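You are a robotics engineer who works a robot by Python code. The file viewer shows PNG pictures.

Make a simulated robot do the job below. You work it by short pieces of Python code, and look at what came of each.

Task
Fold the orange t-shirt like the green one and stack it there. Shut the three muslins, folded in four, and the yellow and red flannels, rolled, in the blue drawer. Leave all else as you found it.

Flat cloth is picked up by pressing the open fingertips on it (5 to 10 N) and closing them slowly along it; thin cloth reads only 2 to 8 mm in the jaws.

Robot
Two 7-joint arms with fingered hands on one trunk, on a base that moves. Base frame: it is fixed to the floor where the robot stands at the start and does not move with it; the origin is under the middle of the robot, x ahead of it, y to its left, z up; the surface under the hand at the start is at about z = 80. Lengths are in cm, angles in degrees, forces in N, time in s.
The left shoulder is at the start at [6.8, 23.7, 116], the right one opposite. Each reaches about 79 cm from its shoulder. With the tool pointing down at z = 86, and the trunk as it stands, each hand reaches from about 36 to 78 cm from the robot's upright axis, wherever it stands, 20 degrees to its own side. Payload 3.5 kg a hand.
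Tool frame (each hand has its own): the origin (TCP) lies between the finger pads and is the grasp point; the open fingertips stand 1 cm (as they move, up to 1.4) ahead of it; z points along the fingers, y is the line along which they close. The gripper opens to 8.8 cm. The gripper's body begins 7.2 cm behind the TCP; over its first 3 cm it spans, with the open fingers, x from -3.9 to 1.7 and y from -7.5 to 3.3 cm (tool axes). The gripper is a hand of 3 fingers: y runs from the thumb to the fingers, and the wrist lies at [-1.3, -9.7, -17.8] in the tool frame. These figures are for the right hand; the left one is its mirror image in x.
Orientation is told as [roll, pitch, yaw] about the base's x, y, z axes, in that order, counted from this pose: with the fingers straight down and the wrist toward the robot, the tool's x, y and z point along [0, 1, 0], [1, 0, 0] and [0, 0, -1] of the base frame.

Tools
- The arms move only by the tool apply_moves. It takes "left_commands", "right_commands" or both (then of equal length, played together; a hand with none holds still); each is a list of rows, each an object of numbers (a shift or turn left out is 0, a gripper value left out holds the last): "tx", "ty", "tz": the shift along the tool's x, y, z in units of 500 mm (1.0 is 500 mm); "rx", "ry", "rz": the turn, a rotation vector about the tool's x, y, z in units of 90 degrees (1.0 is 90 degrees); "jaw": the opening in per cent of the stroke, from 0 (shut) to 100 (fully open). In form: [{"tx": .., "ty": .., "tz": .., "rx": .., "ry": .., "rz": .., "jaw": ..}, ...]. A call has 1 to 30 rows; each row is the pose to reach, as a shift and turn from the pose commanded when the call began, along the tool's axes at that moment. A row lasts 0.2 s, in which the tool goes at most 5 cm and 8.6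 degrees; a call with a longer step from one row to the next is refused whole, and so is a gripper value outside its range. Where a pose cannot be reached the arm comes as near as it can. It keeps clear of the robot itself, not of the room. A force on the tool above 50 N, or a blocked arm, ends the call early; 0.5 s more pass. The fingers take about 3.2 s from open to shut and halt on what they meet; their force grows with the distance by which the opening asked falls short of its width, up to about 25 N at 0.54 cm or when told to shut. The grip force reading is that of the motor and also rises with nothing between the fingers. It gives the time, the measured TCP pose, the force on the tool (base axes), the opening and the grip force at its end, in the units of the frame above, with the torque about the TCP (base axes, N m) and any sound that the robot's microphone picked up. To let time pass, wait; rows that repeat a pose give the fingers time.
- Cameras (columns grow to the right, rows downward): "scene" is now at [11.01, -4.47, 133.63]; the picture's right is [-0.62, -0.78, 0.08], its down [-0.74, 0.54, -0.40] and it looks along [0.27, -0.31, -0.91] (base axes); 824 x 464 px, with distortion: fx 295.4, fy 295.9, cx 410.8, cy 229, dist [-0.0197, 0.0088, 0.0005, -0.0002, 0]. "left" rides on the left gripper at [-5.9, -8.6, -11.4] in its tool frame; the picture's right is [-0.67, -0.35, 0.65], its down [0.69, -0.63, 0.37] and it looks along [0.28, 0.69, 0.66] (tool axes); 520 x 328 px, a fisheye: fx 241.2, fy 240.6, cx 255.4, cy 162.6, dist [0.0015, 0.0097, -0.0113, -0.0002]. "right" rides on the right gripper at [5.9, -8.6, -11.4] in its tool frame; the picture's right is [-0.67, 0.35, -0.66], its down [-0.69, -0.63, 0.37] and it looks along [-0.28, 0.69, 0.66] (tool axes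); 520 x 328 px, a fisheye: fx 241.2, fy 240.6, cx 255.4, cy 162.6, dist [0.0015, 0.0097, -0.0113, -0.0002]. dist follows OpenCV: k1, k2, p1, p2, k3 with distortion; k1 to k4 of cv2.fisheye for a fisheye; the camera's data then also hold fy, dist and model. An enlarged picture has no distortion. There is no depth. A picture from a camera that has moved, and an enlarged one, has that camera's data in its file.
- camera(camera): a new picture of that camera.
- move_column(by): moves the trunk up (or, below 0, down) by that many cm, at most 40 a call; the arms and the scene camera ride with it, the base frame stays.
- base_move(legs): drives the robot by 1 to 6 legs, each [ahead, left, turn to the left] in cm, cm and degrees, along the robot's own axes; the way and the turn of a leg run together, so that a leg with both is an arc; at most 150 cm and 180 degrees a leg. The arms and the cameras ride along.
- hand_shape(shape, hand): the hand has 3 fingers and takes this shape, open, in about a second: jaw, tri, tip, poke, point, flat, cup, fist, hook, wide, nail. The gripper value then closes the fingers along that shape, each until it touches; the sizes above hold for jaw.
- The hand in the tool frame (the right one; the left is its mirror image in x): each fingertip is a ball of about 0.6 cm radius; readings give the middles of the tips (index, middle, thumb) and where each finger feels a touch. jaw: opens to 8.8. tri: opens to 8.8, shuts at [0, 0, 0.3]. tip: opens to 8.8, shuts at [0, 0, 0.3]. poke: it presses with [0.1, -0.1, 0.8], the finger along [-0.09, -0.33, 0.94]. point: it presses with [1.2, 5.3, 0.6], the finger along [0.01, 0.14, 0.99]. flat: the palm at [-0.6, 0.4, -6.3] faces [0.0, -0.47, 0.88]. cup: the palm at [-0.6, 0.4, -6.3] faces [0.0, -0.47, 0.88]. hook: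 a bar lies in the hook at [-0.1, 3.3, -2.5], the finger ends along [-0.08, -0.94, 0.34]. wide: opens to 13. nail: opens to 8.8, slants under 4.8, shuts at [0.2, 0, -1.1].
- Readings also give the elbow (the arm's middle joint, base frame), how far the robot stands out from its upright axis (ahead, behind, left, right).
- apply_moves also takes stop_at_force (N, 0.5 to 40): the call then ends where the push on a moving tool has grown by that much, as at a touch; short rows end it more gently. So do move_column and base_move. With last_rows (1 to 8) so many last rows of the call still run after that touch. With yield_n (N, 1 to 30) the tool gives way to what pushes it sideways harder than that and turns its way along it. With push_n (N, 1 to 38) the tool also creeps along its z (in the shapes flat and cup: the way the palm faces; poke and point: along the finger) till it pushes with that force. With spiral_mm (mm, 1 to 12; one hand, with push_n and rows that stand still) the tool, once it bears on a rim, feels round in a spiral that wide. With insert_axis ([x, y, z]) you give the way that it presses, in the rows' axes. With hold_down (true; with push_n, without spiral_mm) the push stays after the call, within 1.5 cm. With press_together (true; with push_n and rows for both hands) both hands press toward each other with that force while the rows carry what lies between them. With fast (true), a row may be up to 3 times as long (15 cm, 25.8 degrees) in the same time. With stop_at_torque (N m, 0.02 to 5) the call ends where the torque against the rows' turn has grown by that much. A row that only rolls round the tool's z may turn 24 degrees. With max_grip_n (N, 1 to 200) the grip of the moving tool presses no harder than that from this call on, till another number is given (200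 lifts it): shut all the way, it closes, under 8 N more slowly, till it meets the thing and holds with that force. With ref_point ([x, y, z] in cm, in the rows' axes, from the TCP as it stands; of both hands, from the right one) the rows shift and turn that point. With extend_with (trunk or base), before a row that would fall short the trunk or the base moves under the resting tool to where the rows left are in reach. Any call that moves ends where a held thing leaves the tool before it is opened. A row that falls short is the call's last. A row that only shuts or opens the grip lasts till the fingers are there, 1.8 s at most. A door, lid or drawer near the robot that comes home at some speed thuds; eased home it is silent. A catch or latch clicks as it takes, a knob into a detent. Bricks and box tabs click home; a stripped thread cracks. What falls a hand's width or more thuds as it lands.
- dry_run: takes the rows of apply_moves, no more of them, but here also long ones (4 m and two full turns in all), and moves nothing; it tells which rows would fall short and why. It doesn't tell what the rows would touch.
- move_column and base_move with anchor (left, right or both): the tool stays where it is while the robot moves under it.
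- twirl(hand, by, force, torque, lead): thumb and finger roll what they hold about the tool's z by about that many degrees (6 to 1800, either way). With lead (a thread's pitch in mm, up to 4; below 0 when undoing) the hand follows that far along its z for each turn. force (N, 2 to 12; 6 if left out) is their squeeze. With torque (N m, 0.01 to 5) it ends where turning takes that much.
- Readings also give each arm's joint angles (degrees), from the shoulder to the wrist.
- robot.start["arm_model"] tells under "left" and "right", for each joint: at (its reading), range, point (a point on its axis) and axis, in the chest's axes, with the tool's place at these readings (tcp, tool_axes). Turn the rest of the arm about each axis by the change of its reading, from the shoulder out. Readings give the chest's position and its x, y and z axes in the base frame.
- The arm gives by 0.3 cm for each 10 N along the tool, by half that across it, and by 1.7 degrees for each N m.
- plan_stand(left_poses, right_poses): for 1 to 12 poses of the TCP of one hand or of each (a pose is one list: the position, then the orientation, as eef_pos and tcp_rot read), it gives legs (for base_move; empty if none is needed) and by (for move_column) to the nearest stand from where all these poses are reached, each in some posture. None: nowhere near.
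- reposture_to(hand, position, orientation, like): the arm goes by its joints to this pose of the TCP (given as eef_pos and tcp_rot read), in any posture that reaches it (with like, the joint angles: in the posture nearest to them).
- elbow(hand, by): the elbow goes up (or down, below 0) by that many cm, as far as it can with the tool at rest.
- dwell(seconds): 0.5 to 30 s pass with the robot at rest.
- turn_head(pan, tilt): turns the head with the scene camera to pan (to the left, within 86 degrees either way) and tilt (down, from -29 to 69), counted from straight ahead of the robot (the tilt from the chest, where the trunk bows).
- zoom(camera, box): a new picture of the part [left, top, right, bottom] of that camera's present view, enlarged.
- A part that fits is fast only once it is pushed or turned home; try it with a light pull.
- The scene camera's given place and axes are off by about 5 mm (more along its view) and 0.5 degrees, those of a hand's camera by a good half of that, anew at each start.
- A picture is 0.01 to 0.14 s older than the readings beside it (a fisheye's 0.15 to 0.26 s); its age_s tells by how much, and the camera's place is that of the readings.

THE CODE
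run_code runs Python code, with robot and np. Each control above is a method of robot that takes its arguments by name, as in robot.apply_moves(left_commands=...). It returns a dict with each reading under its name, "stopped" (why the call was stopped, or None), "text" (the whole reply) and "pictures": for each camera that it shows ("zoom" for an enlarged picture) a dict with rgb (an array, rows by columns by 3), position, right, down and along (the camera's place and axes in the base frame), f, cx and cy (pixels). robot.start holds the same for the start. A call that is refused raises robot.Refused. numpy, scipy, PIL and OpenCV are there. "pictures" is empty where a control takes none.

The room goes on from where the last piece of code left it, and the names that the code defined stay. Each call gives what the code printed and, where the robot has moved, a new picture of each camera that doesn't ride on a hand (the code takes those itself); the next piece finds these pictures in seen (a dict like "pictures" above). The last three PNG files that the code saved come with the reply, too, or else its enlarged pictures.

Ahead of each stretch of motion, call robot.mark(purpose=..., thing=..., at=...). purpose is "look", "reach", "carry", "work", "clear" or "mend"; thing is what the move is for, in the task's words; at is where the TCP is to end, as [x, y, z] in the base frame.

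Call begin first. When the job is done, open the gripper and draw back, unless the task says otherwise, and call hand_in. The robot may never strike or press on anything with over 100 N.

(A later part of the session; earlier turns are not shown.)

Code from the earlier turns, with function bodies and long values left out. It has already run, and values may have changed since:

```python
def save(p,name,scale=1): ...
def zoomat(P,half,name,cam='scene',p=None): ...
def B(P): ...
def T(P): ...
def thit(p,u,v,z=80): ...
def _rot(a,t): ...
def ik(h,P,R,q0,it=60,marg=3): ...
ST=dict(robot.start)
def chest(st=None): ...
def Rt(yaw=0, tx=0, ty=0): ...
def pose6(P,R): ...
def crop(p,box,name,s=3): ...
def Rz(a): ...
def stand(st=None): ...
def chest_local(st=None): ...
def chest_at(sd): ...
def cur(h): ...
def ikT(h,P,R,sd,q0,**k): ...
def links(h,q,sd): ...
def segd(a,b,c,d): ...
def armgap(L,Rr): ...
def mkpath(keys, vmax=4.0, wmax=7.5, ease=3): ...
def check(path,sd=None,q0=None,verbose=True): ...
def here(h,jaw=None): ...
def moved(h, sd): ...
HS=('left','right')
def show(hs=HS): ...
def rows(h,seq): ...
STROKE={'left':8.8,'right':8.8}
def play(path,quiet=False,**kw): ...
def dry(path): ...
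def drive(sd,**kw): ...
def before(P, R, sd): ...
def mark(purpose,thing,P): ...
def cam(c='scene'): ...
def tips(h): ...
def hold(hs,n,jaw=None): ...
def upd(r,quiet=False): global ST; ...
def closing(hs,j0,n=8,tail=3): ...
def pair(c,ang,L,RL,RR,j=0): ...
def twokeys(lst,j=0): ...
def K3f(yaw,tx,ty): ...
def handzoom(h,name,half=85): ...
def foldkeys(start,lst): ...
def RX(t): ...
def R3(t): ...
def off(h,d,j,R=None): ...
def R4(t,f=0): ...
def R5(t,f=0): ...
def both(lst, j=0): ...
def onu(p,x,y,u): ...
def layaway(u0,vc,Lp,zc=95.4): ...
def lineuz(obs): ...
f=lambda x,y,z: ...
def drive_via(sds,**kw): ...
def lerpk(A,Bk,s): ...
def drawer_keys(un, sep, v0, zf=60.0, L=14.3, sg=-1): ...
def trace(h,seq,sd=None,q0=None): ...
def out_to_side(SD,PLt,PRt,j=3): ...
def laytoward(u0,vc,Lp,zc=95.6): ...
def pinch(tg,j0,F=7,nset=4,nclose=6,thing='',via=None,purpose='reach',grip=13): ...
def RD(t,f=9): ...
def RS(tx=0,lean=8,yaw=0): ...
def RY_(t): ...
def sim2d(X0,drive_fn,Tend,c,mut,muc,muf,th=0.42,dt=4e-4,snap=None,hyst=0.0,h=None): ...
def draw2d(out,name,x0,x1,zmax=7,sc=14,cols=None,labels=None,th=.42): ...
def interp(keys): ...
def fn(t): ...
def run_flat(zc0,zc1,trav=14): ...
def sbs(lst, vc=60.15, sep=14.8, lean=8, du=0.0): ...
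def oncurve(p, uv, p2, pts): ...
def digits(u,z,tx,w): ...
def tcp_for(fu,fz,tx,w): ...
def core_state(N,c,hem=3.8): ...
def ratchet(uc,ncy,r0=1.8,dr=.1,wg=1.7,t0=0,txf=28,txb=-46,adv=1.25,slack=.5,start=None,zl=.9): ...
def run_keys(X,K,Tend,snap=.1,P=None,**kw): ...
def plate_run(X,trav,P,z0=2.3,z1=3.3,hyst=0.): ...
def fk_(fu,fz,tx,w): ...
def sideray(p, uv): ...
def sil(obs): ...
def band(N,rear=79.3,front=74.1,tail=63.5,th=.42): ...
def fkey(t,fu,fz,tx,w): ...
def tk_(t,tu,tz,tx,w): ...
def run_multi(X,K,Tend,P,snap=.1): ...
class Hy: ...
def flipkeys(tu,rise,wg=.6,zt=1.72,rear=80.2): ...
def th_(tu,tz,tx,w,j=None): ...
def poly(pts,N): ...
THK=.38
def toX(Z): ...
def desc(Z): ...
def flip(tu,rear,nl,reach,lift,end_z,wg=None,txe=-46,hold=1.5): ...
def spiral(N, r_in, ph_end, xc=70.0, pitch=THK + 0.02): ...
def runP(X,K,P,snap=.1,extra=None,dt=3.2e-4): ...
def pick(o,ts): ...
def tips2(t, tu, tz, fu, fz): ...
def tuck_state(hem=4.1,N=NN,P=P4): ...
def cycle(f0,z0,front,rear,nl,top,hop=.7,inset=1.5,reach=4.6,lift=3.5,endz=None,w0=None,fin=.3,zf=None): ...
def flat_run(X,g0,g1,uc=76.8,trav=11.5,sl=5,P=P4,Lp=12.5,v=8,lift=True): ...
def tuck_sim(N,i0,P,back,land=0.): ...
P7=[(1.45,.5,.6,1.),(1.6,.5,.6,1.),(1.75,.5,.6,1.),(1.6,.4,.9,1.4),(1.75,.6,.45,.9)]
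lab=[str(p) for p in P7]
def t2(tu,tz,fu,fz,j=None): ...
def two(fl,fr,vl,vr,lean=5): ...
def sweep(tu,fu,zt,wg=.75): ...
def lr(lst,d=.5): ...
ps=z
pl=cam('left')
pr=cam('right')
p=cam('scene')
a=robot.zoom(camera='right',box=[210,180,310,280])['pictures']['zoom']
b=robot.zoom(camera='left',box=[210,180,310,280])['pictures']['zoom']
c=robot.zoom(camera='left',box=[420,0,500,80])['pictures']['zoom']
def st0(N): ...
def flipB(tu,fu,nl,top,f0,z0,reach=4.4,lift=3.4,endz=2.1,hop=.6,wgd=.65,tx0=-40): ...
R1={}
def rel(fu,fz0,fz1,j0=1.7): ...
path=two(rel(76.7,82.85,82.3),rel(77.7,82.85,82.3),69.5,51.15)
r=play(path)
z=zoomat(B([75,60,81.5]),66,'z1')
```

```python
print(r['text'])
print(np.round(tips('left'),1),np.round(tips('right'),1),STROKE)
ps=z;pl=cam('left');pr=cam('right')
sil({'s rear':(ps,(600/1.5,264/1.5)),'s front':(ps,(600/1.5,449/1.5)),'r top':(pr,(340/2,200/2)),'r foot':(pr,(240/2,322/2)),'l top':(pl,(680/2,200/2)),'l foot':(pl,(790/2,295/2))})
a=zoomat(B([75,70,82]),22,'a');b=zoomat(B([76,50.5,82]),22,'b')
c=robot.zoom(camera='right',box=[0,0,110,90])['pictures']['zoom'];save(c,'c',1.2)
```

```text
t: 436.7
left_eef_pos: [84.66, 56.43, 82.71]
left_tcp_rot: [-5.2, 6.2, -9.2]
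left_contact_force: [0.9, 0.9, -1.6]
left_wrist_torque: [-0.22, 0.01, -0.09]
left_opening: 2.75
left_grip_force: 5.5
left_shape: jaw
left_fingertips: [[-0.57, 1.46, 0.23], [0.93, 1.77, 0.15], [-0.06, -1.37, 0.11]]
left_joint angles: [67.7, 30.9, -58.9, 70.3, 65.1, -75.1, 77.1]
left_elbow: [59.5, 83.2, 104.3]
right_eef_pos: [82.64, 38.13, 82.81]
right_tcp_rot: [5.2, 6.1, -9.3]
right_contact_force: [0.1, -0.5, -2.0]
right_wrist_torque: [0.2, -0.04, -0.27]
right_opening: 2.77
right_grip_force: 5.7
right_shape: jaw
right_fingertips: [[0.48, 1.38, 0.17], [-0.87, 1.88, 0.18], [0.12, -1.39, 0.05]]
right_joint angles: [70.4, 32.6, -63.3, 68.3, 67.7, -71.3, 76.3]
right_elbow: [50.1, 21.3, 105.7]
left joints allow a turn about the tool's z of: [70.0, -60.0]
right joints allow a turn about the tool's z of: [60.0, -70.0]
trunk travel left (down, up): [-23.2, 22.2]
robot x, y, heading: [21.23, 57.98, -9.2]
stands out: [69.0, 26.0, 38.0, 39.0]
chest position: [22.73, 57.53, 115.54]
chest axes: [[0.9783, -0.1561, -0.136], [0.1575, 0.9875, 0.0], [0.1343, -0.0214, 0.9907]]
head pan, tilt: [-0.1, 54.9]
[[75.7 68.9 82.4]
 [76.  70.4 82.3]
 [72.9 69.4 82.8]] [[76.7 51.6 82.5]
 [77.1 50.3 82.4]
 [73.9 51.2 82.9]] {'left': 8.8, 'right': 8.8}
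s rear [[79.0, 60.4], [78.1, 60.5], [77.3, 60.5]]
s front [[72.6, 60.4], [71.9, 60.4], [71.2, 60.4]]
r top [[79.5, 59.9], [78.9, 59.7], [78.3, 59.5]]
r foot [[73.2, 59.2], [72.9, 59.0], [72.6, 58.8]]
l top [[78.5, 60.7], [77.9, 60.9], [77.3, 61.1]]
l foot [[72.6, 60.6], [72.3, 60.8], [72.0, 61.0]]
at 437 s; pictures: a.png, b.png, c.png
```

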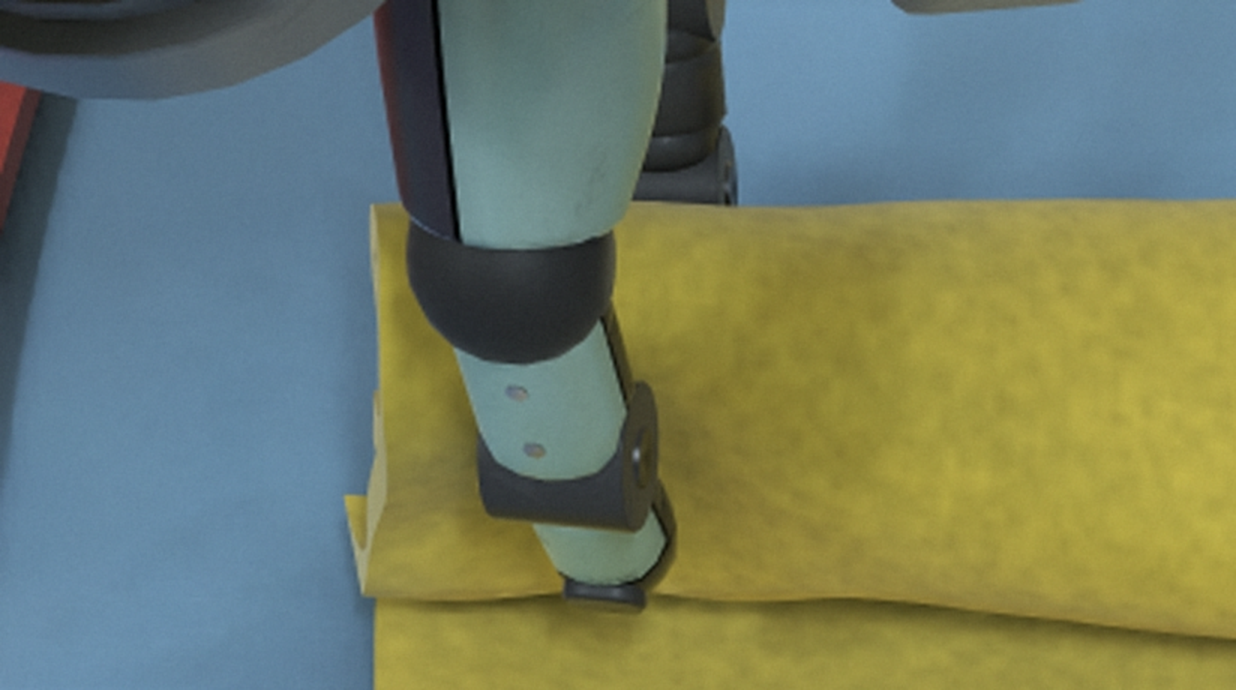

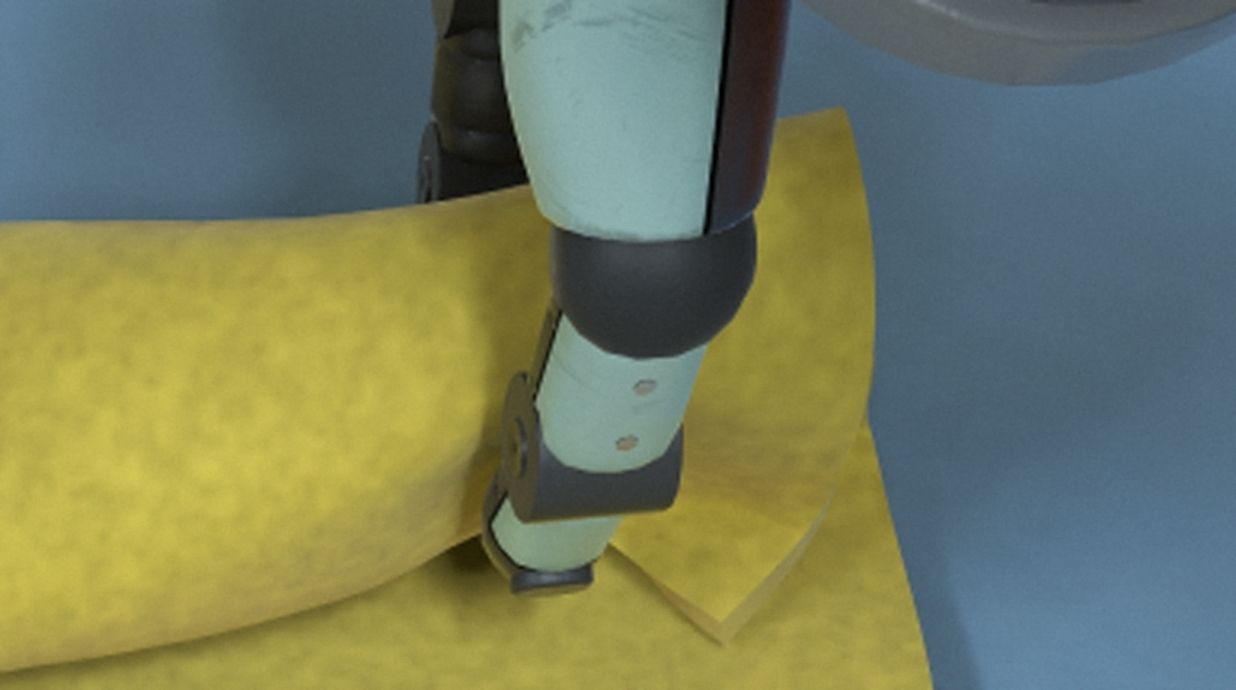

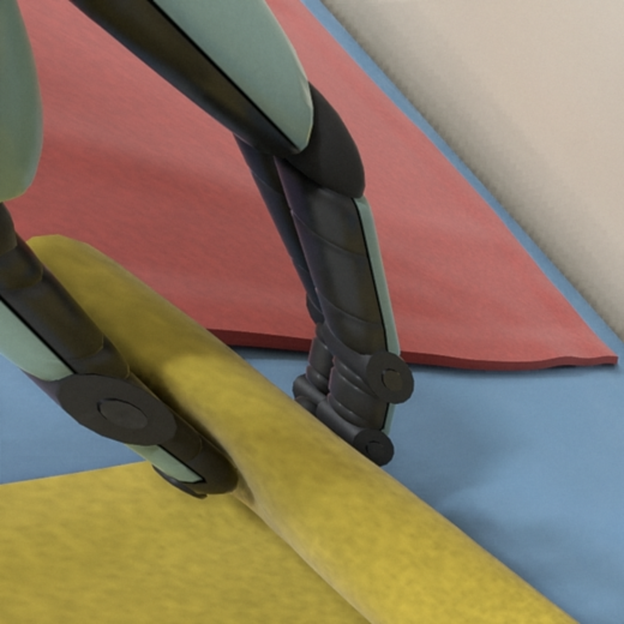

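```python
r2=robot.camera(camera='right');print(r2['text'])
a=robot.zoom(camera='right',box=[210,150,310,250])['pictures']['zoom'];save(a,'a',1.2)
b=robot.zoom(camera='left',box=[210,150,310,250])['pictures']['zoom'];save(b,'b',1.2)
c=robot.zoom(camera='left',box=[400,0,490,70])['pictures']['zoom'];save(c,'c',1.2)
print([round(x[2],2) for x in path['right']])
```

```text
taken
[1.7, 2.1, 2.5, 2.9, 3.3, 3.3, 3.3]
at 437 s; pictures: a.png, b.png, c.png
```

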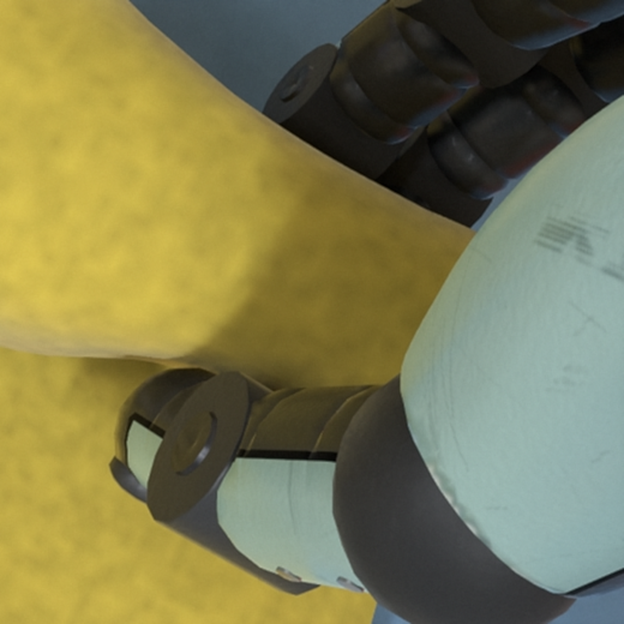

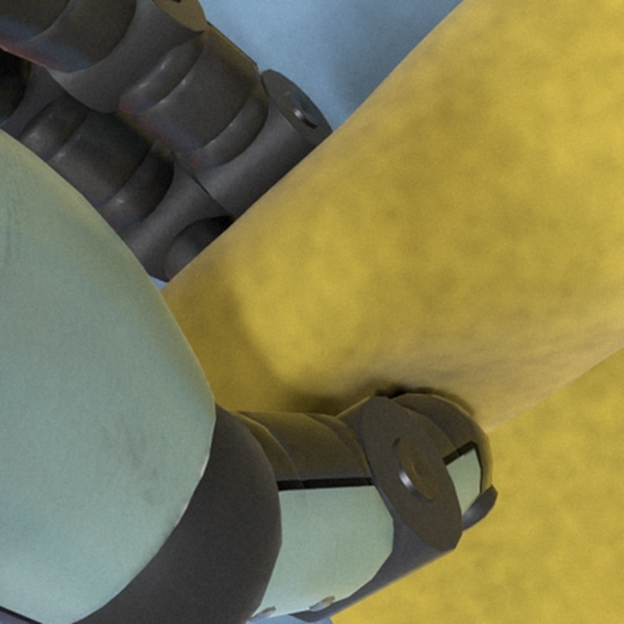

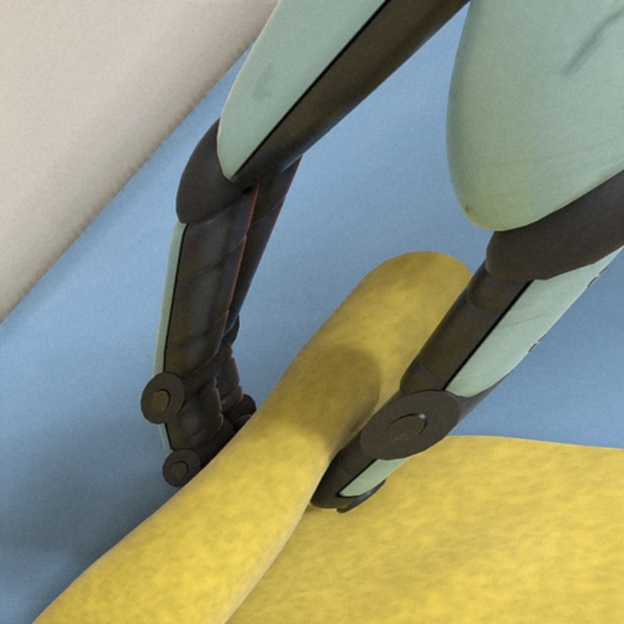

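```python
d=robot.dry_run(left_commands=[{'tx':0.}],right_commands=[{'tx':0.}]);print(d['text'])
import ast
for l in d['text'].splitlines()[1:]:
    print(np.round([T(p) for p in ast.literal_eval(l.split(': ',1)[1])],2))
z2=zoomat(B([72,60,81.5]),75,'z1')
```

```text
every row is in reach
left fingertips at the last pose, as now bent (base frame): [[85.8, 55.8, 82.4], [86.1, 57.1, 82.2], [83.0, 56.7, 82.7]]
right fingertips at the last pose, as now bent (base frame): [[84.0, 38.4, 82.4], [84.1, 37.0, 82.2], [81.0, 38.4, 82.8]]
[[75.53 69.06 82.4 ]
 [75.62 70.4  82.2 ]
 [72.62 69.49 82.7 ]]
[[76.6  51.6  82.4 ]
 [76.93 50.24 82.2 ]
 [73.64 51.11 82.8 ]]
at 437 s; pictures: scene, z1.png
```

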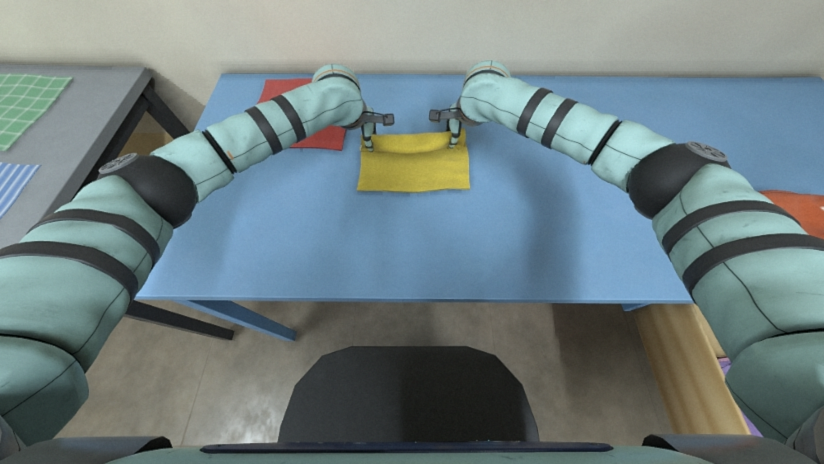

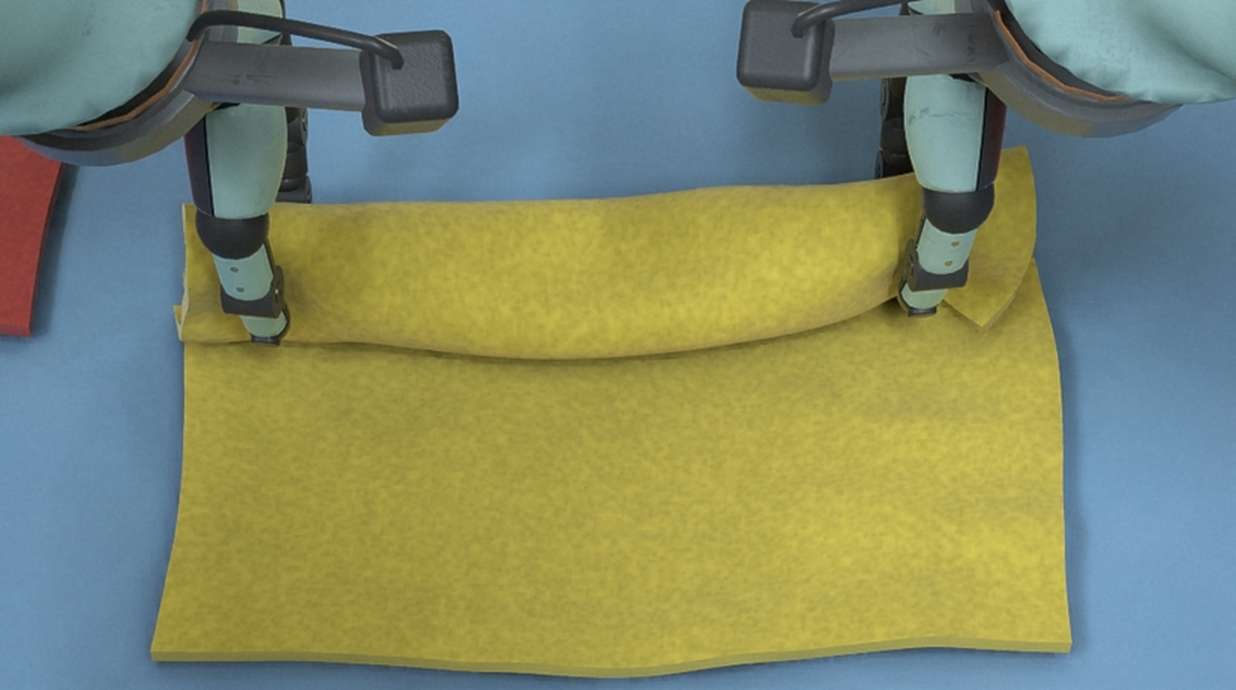

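```python
mark('mend','yellow flannel',[74.4,51.15,82.25])
r=play({h:[(*cur(h),0)]*2 for h in HS})
for h in HS: print(h,ST[h+'_fingertips'])
Kk=two(*lr([(75.0,84.0,-13,0),(75.3,85.2,-34,0),(75.7,85.3,-46,0)]),69.5,51.15)
path=mkpath({h:[here(h,0)]+Kk[h] for h in HS},vmax=1.4,wmax=8,ease=2)
q,e,g=check(path)
if all(ST[h+'_grip_force']>8 for h in HS):
    r=play(path)
    for h in HS: print(h,ST[h+'_fingertips'])
z=zoomat(B([73,60,82]),66,'z1')
save(cam('right'),'hr',2);save(cam('left'),'hl',2)
```

```text
t438.5 l P[74.29 69.49 82.73] rpy[-5.  6.  0.] F[ 1.1  1.7 -1.4] open 1.12 grip 12.3 q[68, 31, -59, 70, 65, -75, 77]
t438.5 r P[75.26 51.1  82.79] rpy[5. 6. 0.] F[ 0.4 -0.2 -1.8] open 1.2 grip 11.7 q[70, 33, -63, 68, 68, -71, 76]
left [[-0.38, 0.87, 0.17], [1.07, 0.8, 0.24], [-0.06, -0.68, 0.14]]
right [[0.44, 0.83, 0.19], [-0.86, 1.0, 0.21], [0.09, -0.86, 0.13]]
N 8 err {'left': (np.float64(0.01), 6), 'right': (np.float64(0.01), 6)} gap 4.0 7 low 85.1 jump 13 {'left': [50.0, 32.0, -62.0, 86.0, -19.0, -63.0, 116.0], 'right': [51.0, 34.0, -64.0, 85.0, -18.0, -63.0, 119.0]}
t440.8 l P[75.2  69.51 85.26] rpy[ -4. -46.  -0.] F[ 0.3  1.8 -1.6] open 0.55 grip 11.9 q[50, 32, -62, 87, -18, -64, 116]
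t440.8 r P[76.17 51.17 85.25] rpy[  5. -46.  -0.] F[-0.7  0.7 -2.5] open 0.7 grip 12.3 q[52, 34, -64, 86, -17, -64, 120]
left [[-0.55, 0.89, 0.42], [0.87, 0.57, 0.38], [-0.06, -0.68, 0.14]]
right [[0.67, 0.91, 0.37], [-0.92, 0.89, 0.35], [0.17, -0.52, 0.03]]
at 441 s; pictures: scene, z1.png, hr.png, hl.png
```

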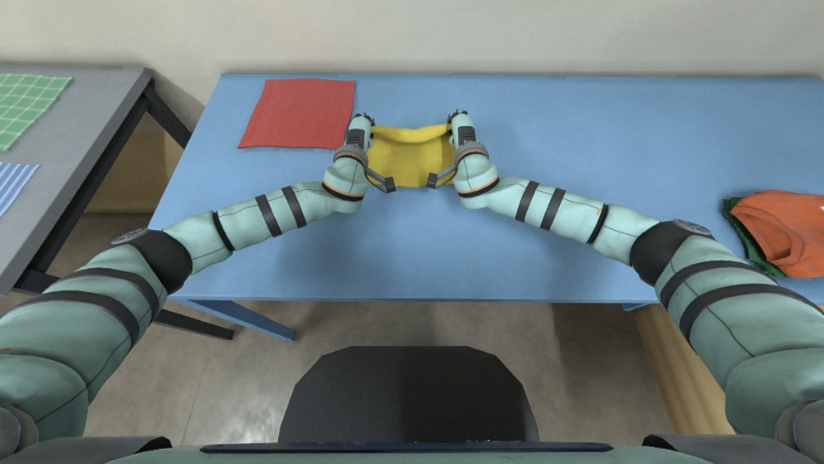

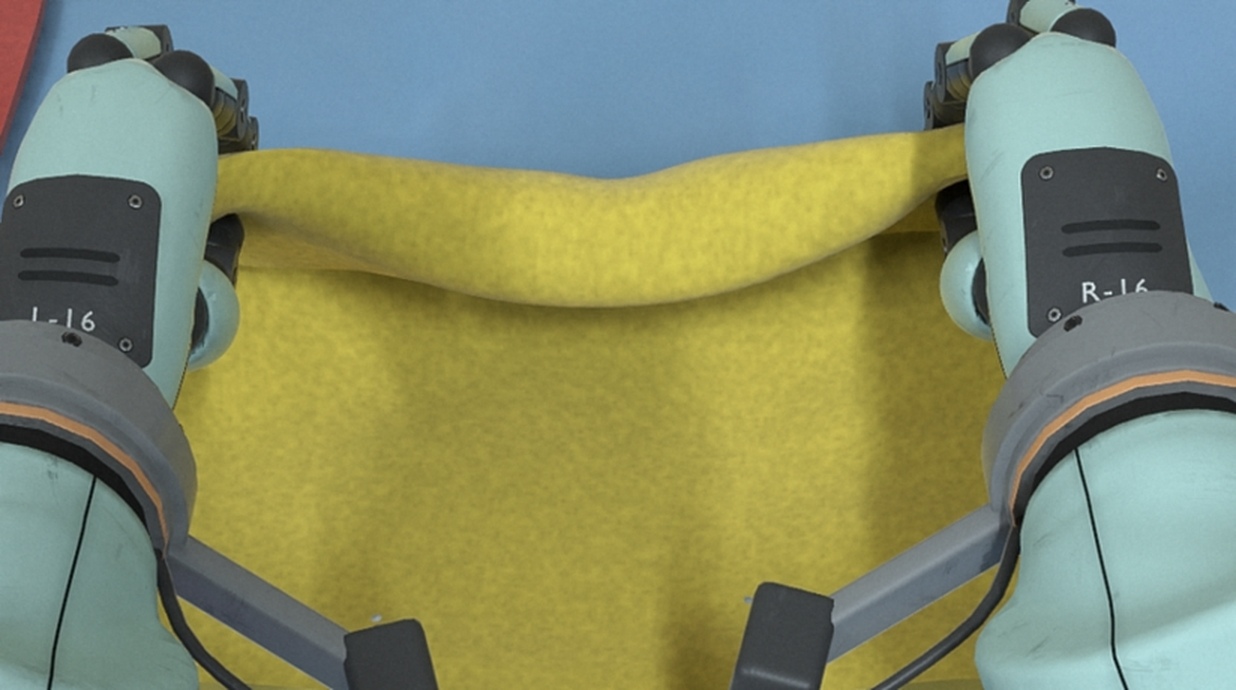

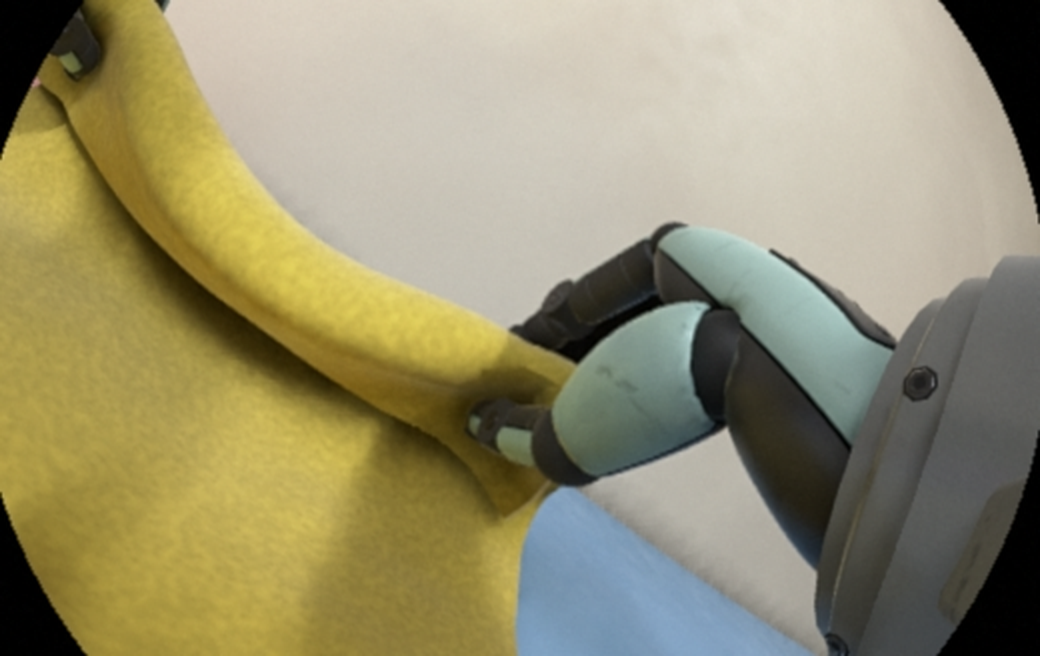

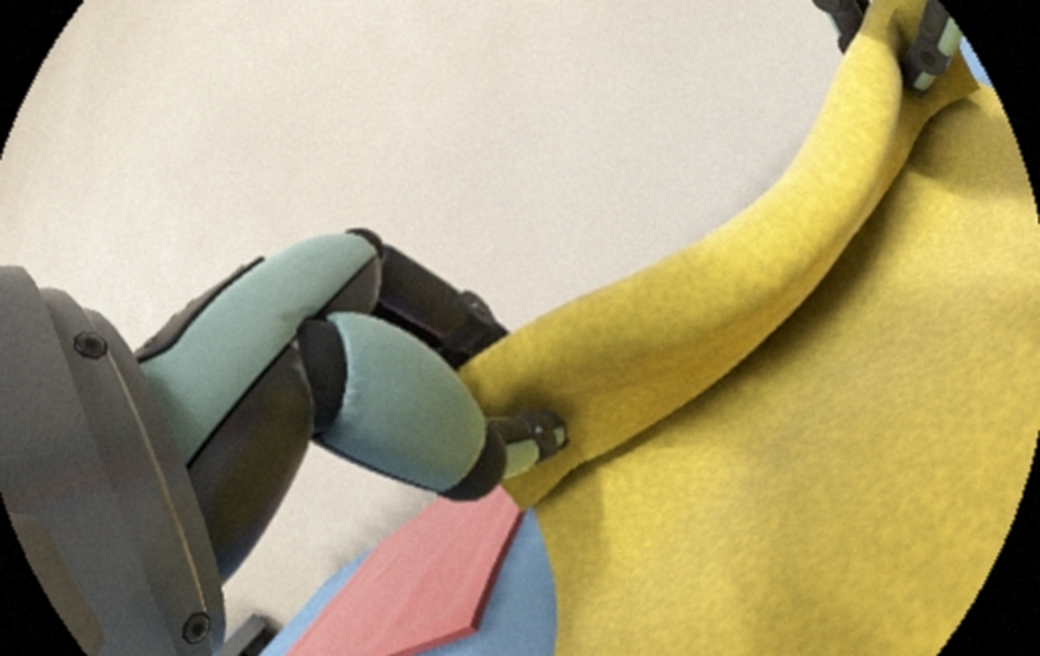

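```python
p=cam('scene');zt_=zoomat(B([63,60,80]),60,None);
for N_,nm in ((23,'s1'),(26,'s2')):
    X=poly([[75.8,.62],[78.3,1.6],[80.2,2.0],[81.1,1.2],[80.5,.2],[55,.2]],N_)
    K=[tips2(0,74.4,.93,82.6,.72),tips2(.9,75.9,.93,81.4,.8),tips2(1.6,76.4,.95,80.0,1.2),tips2(2.3,76.5,1.3,78.1,1.7),
       (2.8,76.0,4.0,-32,.45),(3.2,75.0,5.0,-46,.45),(3.8,76.2,3.4,-48,.45),(4.3,76.0,2.2,-48,.45),
       tips2(4.6,75.0,1.25,77.0,2.0),tips2(4.9,74.2,1.15,77.0,1.5),tips2(5.9,71.3,1.15,77.0,1.5),tips2(6.5,71.6,4.0,77.0,1.5),tips2(7.2,73.8,3.2,77.0,1.5),tips2(7.3,73.8,3.2,77.0,1.5)]
    o=runP(X,K,P7);print([[float(v) for v in desc(Z).values()] for Z in o[-1][1]])
    draw2d(pick(o,(3.2,3.8,4.3,4.6,4.9,5.4,5.9,6.5,7.3)),nm,62,84,zmax=7,sc=10.5,labels=lab)
print([np.round(thit(p,u_,187,80.2)+[.7,-.55,0],1) for u_ in (400,420)])
```

```text
[[180.0, 69.7, 77.9, 1.0, 60.7], [180.0, 69.7, 78.0, 1.0, 60.8], [180.0, 69.7, 78.0, 1.0, 60.8], [180.0, 69.7, 78.0, 1.0, 60.9], [180.0, 69.9, 78.2, 0.9, 61.1]]
[[180.0, 70.4, 77.7, 1.2, 60.4], [180.0, 70.3, 77.6, 1.2, 60.3], [180.0, 69.6, 77.9, 1.0, 60.7], [180.0, 70.3, 77.6, 1.2, 60.1], [180.0, 69.6, 78.0, 1.0, 61.1]]
[array([63.7, 62.5, 80.2]), array([63.8, 58.1, 80.2])]
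at 441 s; pictures: s1.png, s2.png
```

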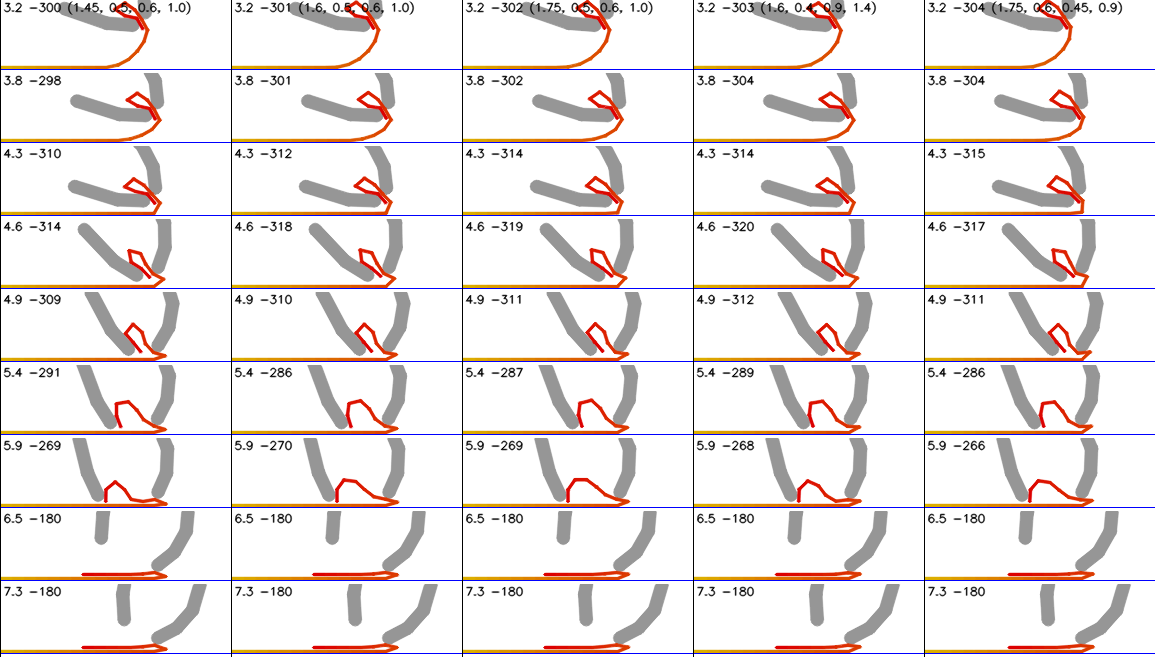

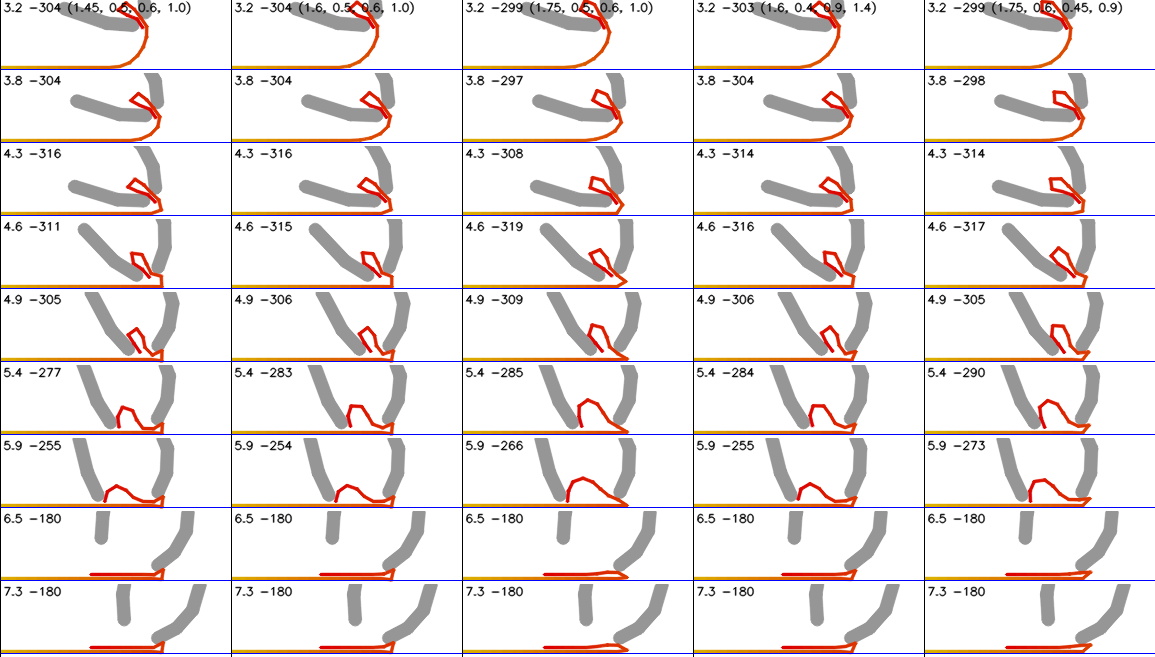

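```python
Kk={h:[] for h in HS}
for (u,z,t),s in (((76.6,84.4,-47),.2),((77.3,83.2,-48),.35),((77.3,82.4,-48),.4),((76.8,81.95,-48),.4)):
    k_=two(*lr([(u,z,t,0)]),69.5+s,51.15-s)
    for h in HS: Kk[h]+=k_[h]
path=mkpath({h:[here(h,0)]+Kk[h] for h in HS},vmax=1.1,ease=2)
q,e,g=check(path)
mark('work','yellow flannel',path['right'][-1][0])
r=play(path)
z=zoomat(B([75,60,81.5]),66,'z1')
save(cam('right'),'hr',2);save(cam('left'),'hl',2)
```

```text
N 5 err {'left': (np.float64(0.0), 4), 'right': (np.float64(0.0), 4)} gap 4.2 0 low 81.2 jump 4 {'left': [49.0, 29.0, -64.0, 76.0, -29.0, -59.0, 125.0], 'right': [51.0, 30.0, -66.0, 75.0, -28.0, -59.0, 128.0]}
t442.2 l P[76.24 69.82 82.05] rpy[ -5. -48.   0.] F[1.6 3.2 3.3] open 0.57 grip 11.9 q[49, 30, -64, 78, -28, -60, 125]
t442.2 r P[77.3  50.78 82.06] rpy[  5. -48.   0.] F[-1.4 -0.  -0.8] open 0.7 grip 11.9 q[51, 30, -66, 76, -28, -59, 127]
at 442 s; pictures: scene, z1.png, hr.png, hl.png
```

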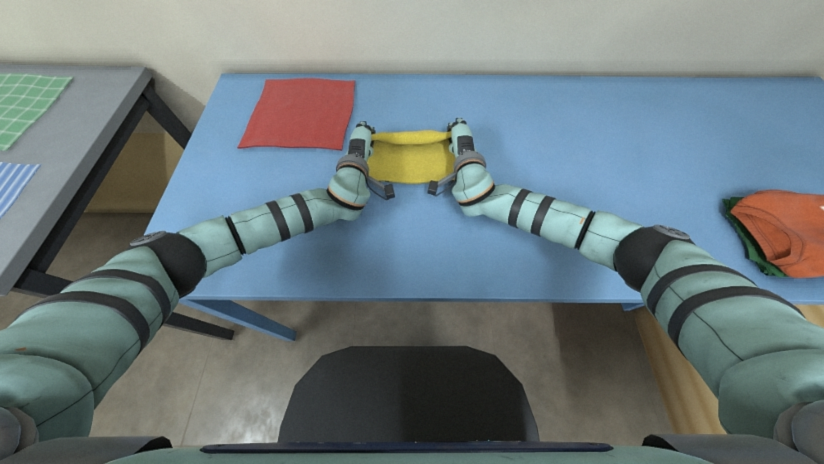

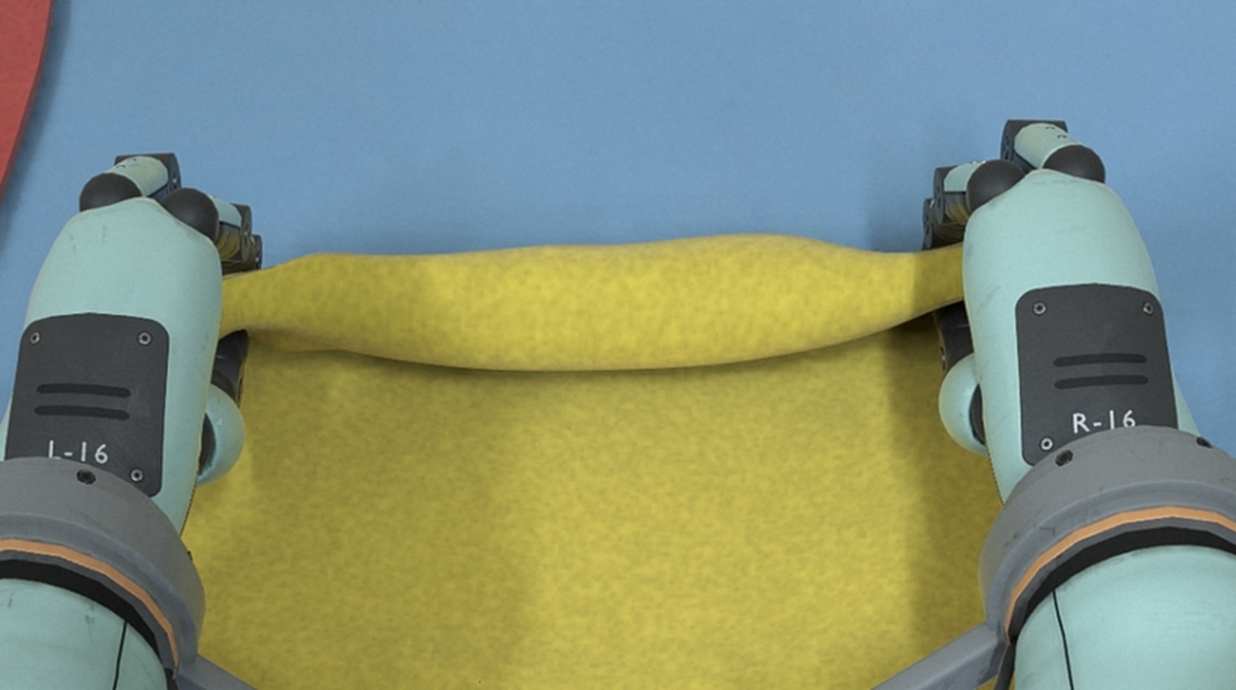

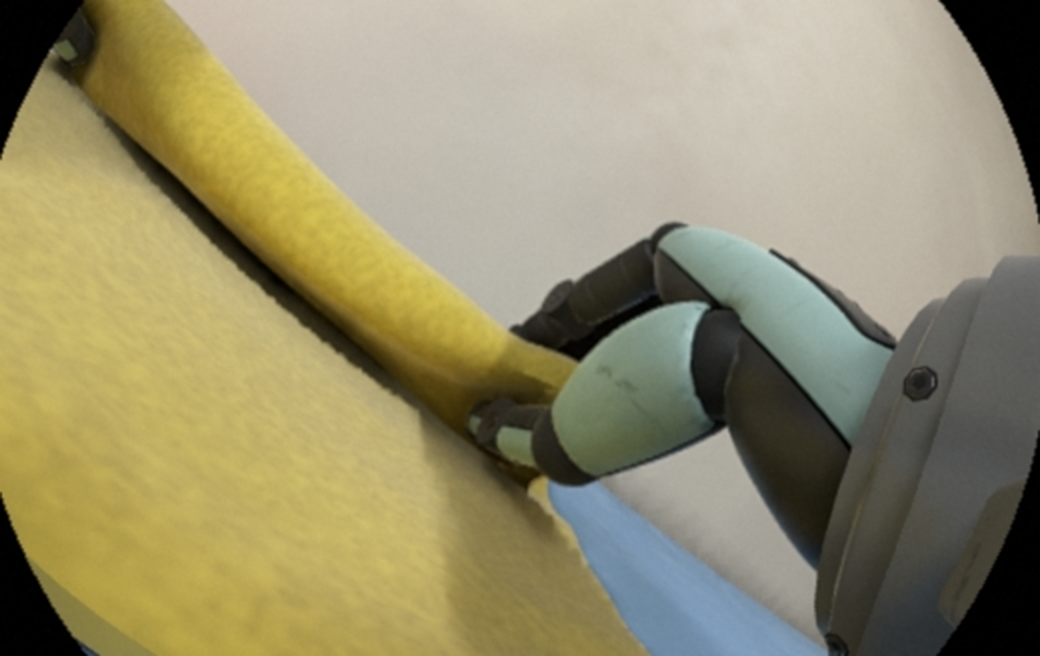

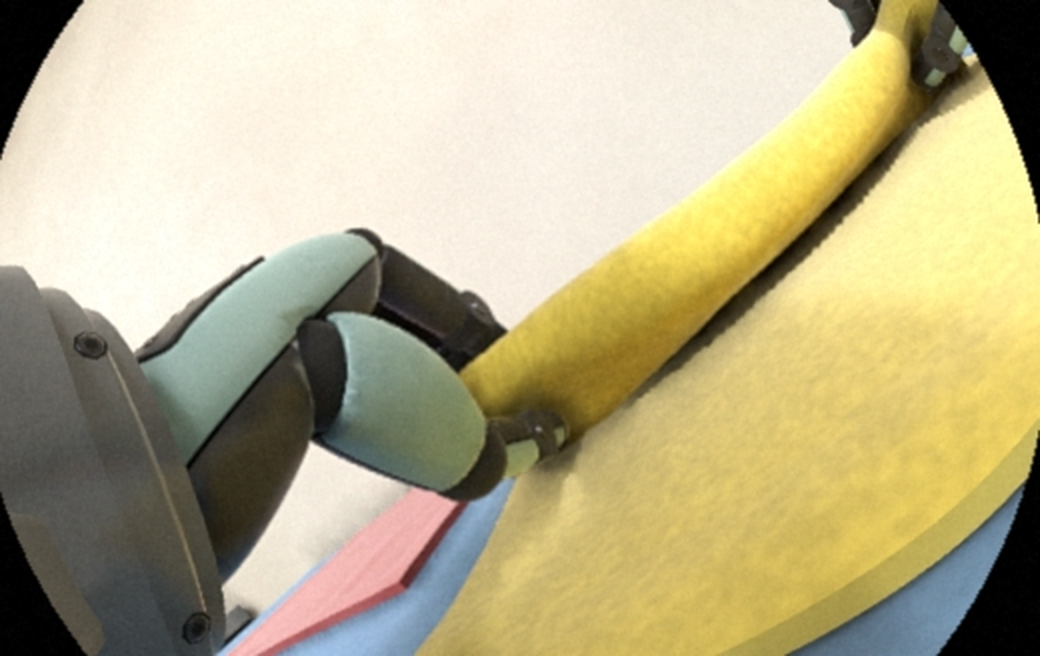

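```python
st={h:here(h) for h in HS}
mark('work','yellow flannel',st['right'][0]+[0,-4.5,.4])
r=play({'right':[off('right',(0.1,0,.15),2.0),off('right',(0.2,0,.3),2.0)]})
print(ST['right_fingertips'],np.round(tips('right'),1))
a=robot.zoom(camera='right',box=[200,160,320,280])['pictures']['zoom'];save(a,'a',1.2)
c=robot.zoom(camera='left',box=[400,0,500,80])['pictures']['zoom'];save(c,'c',1.2)
```

```text
t443.2 r P[77.52 50.75 82.3 ] rpy[  5. -48.   0.] F[-0.9 -1.  -1.1] open 1.82 grip 0.1 q[52, 31, -67, 76, -27, -60, 128]
[[0.47, 1.48, 0.31], [-0.91, 1.58, 0.39], [0.06, -1.5, 0.22]] [[78.7 51.3 83.2]
 [78.9 49.9 83.2]
 [76.7 50.8 81. ]]
at 443 s; pictures: scene, a.png, c.png
```

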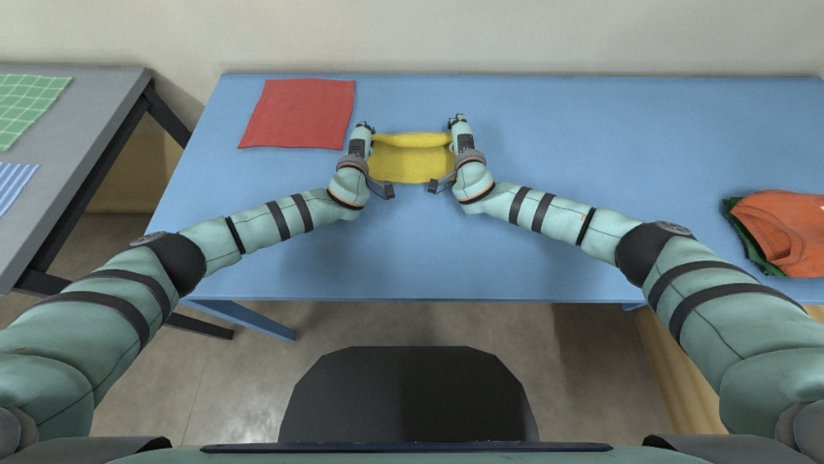

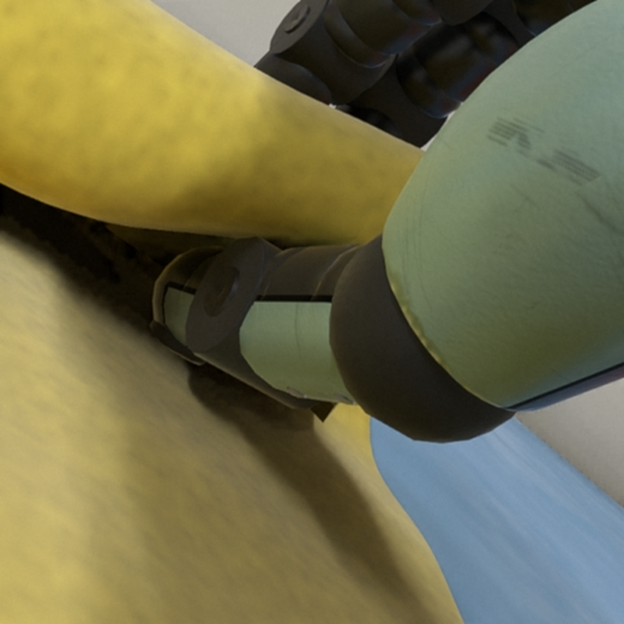

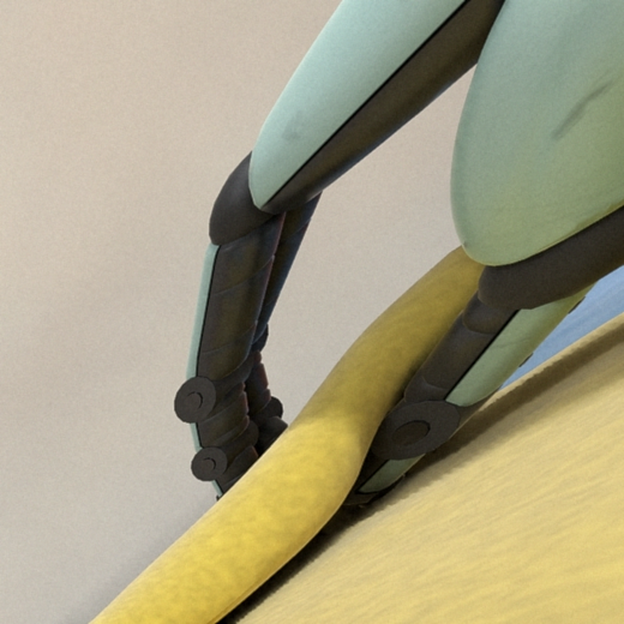

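```python
st={h:here(h) for h in HS}
P0,R0_,_=st['right']
keys={'right':[(P0,R0_,2.0),(P0+[0,-1.2,.25],R0_,2.0),(P0+[-.1,-4.8,.35],R0_,2.0),(P0+[-.6,-5.6,2.0],RS(-40,7)['right'],2.6),(P0+[-1.2,-4.0,4.0],RS(-25,9)['right'],3.4)]}
path=mkpath(keys,vmax=1.7,wmax=7,ease=2)
check(path)
r=play(path)
z=zoomat(B([75,60,81.5]),66,'z1')
save(cam('right'),'hr',2);save(cam('left'),'hl',2)
```

```text
N 8 err {'right': (np.float64(0.01), 0)} gap 5.7 0 low 81.7 jump 13 {'right': [63.0, 48.0, -71.0, 90.0, 20.0, -54.0, 106.0]}
t445.4 r P[76.29 46.69 86.27] rpy[  9. -25.  -0.] F[-1.   0.3 -1.8] open 3.15 grip 0.1 q[63, 48, -70, 91, 21, -56, 106]
at 445 s; pictures: scene, z1.png, hr.png, hl.png
```

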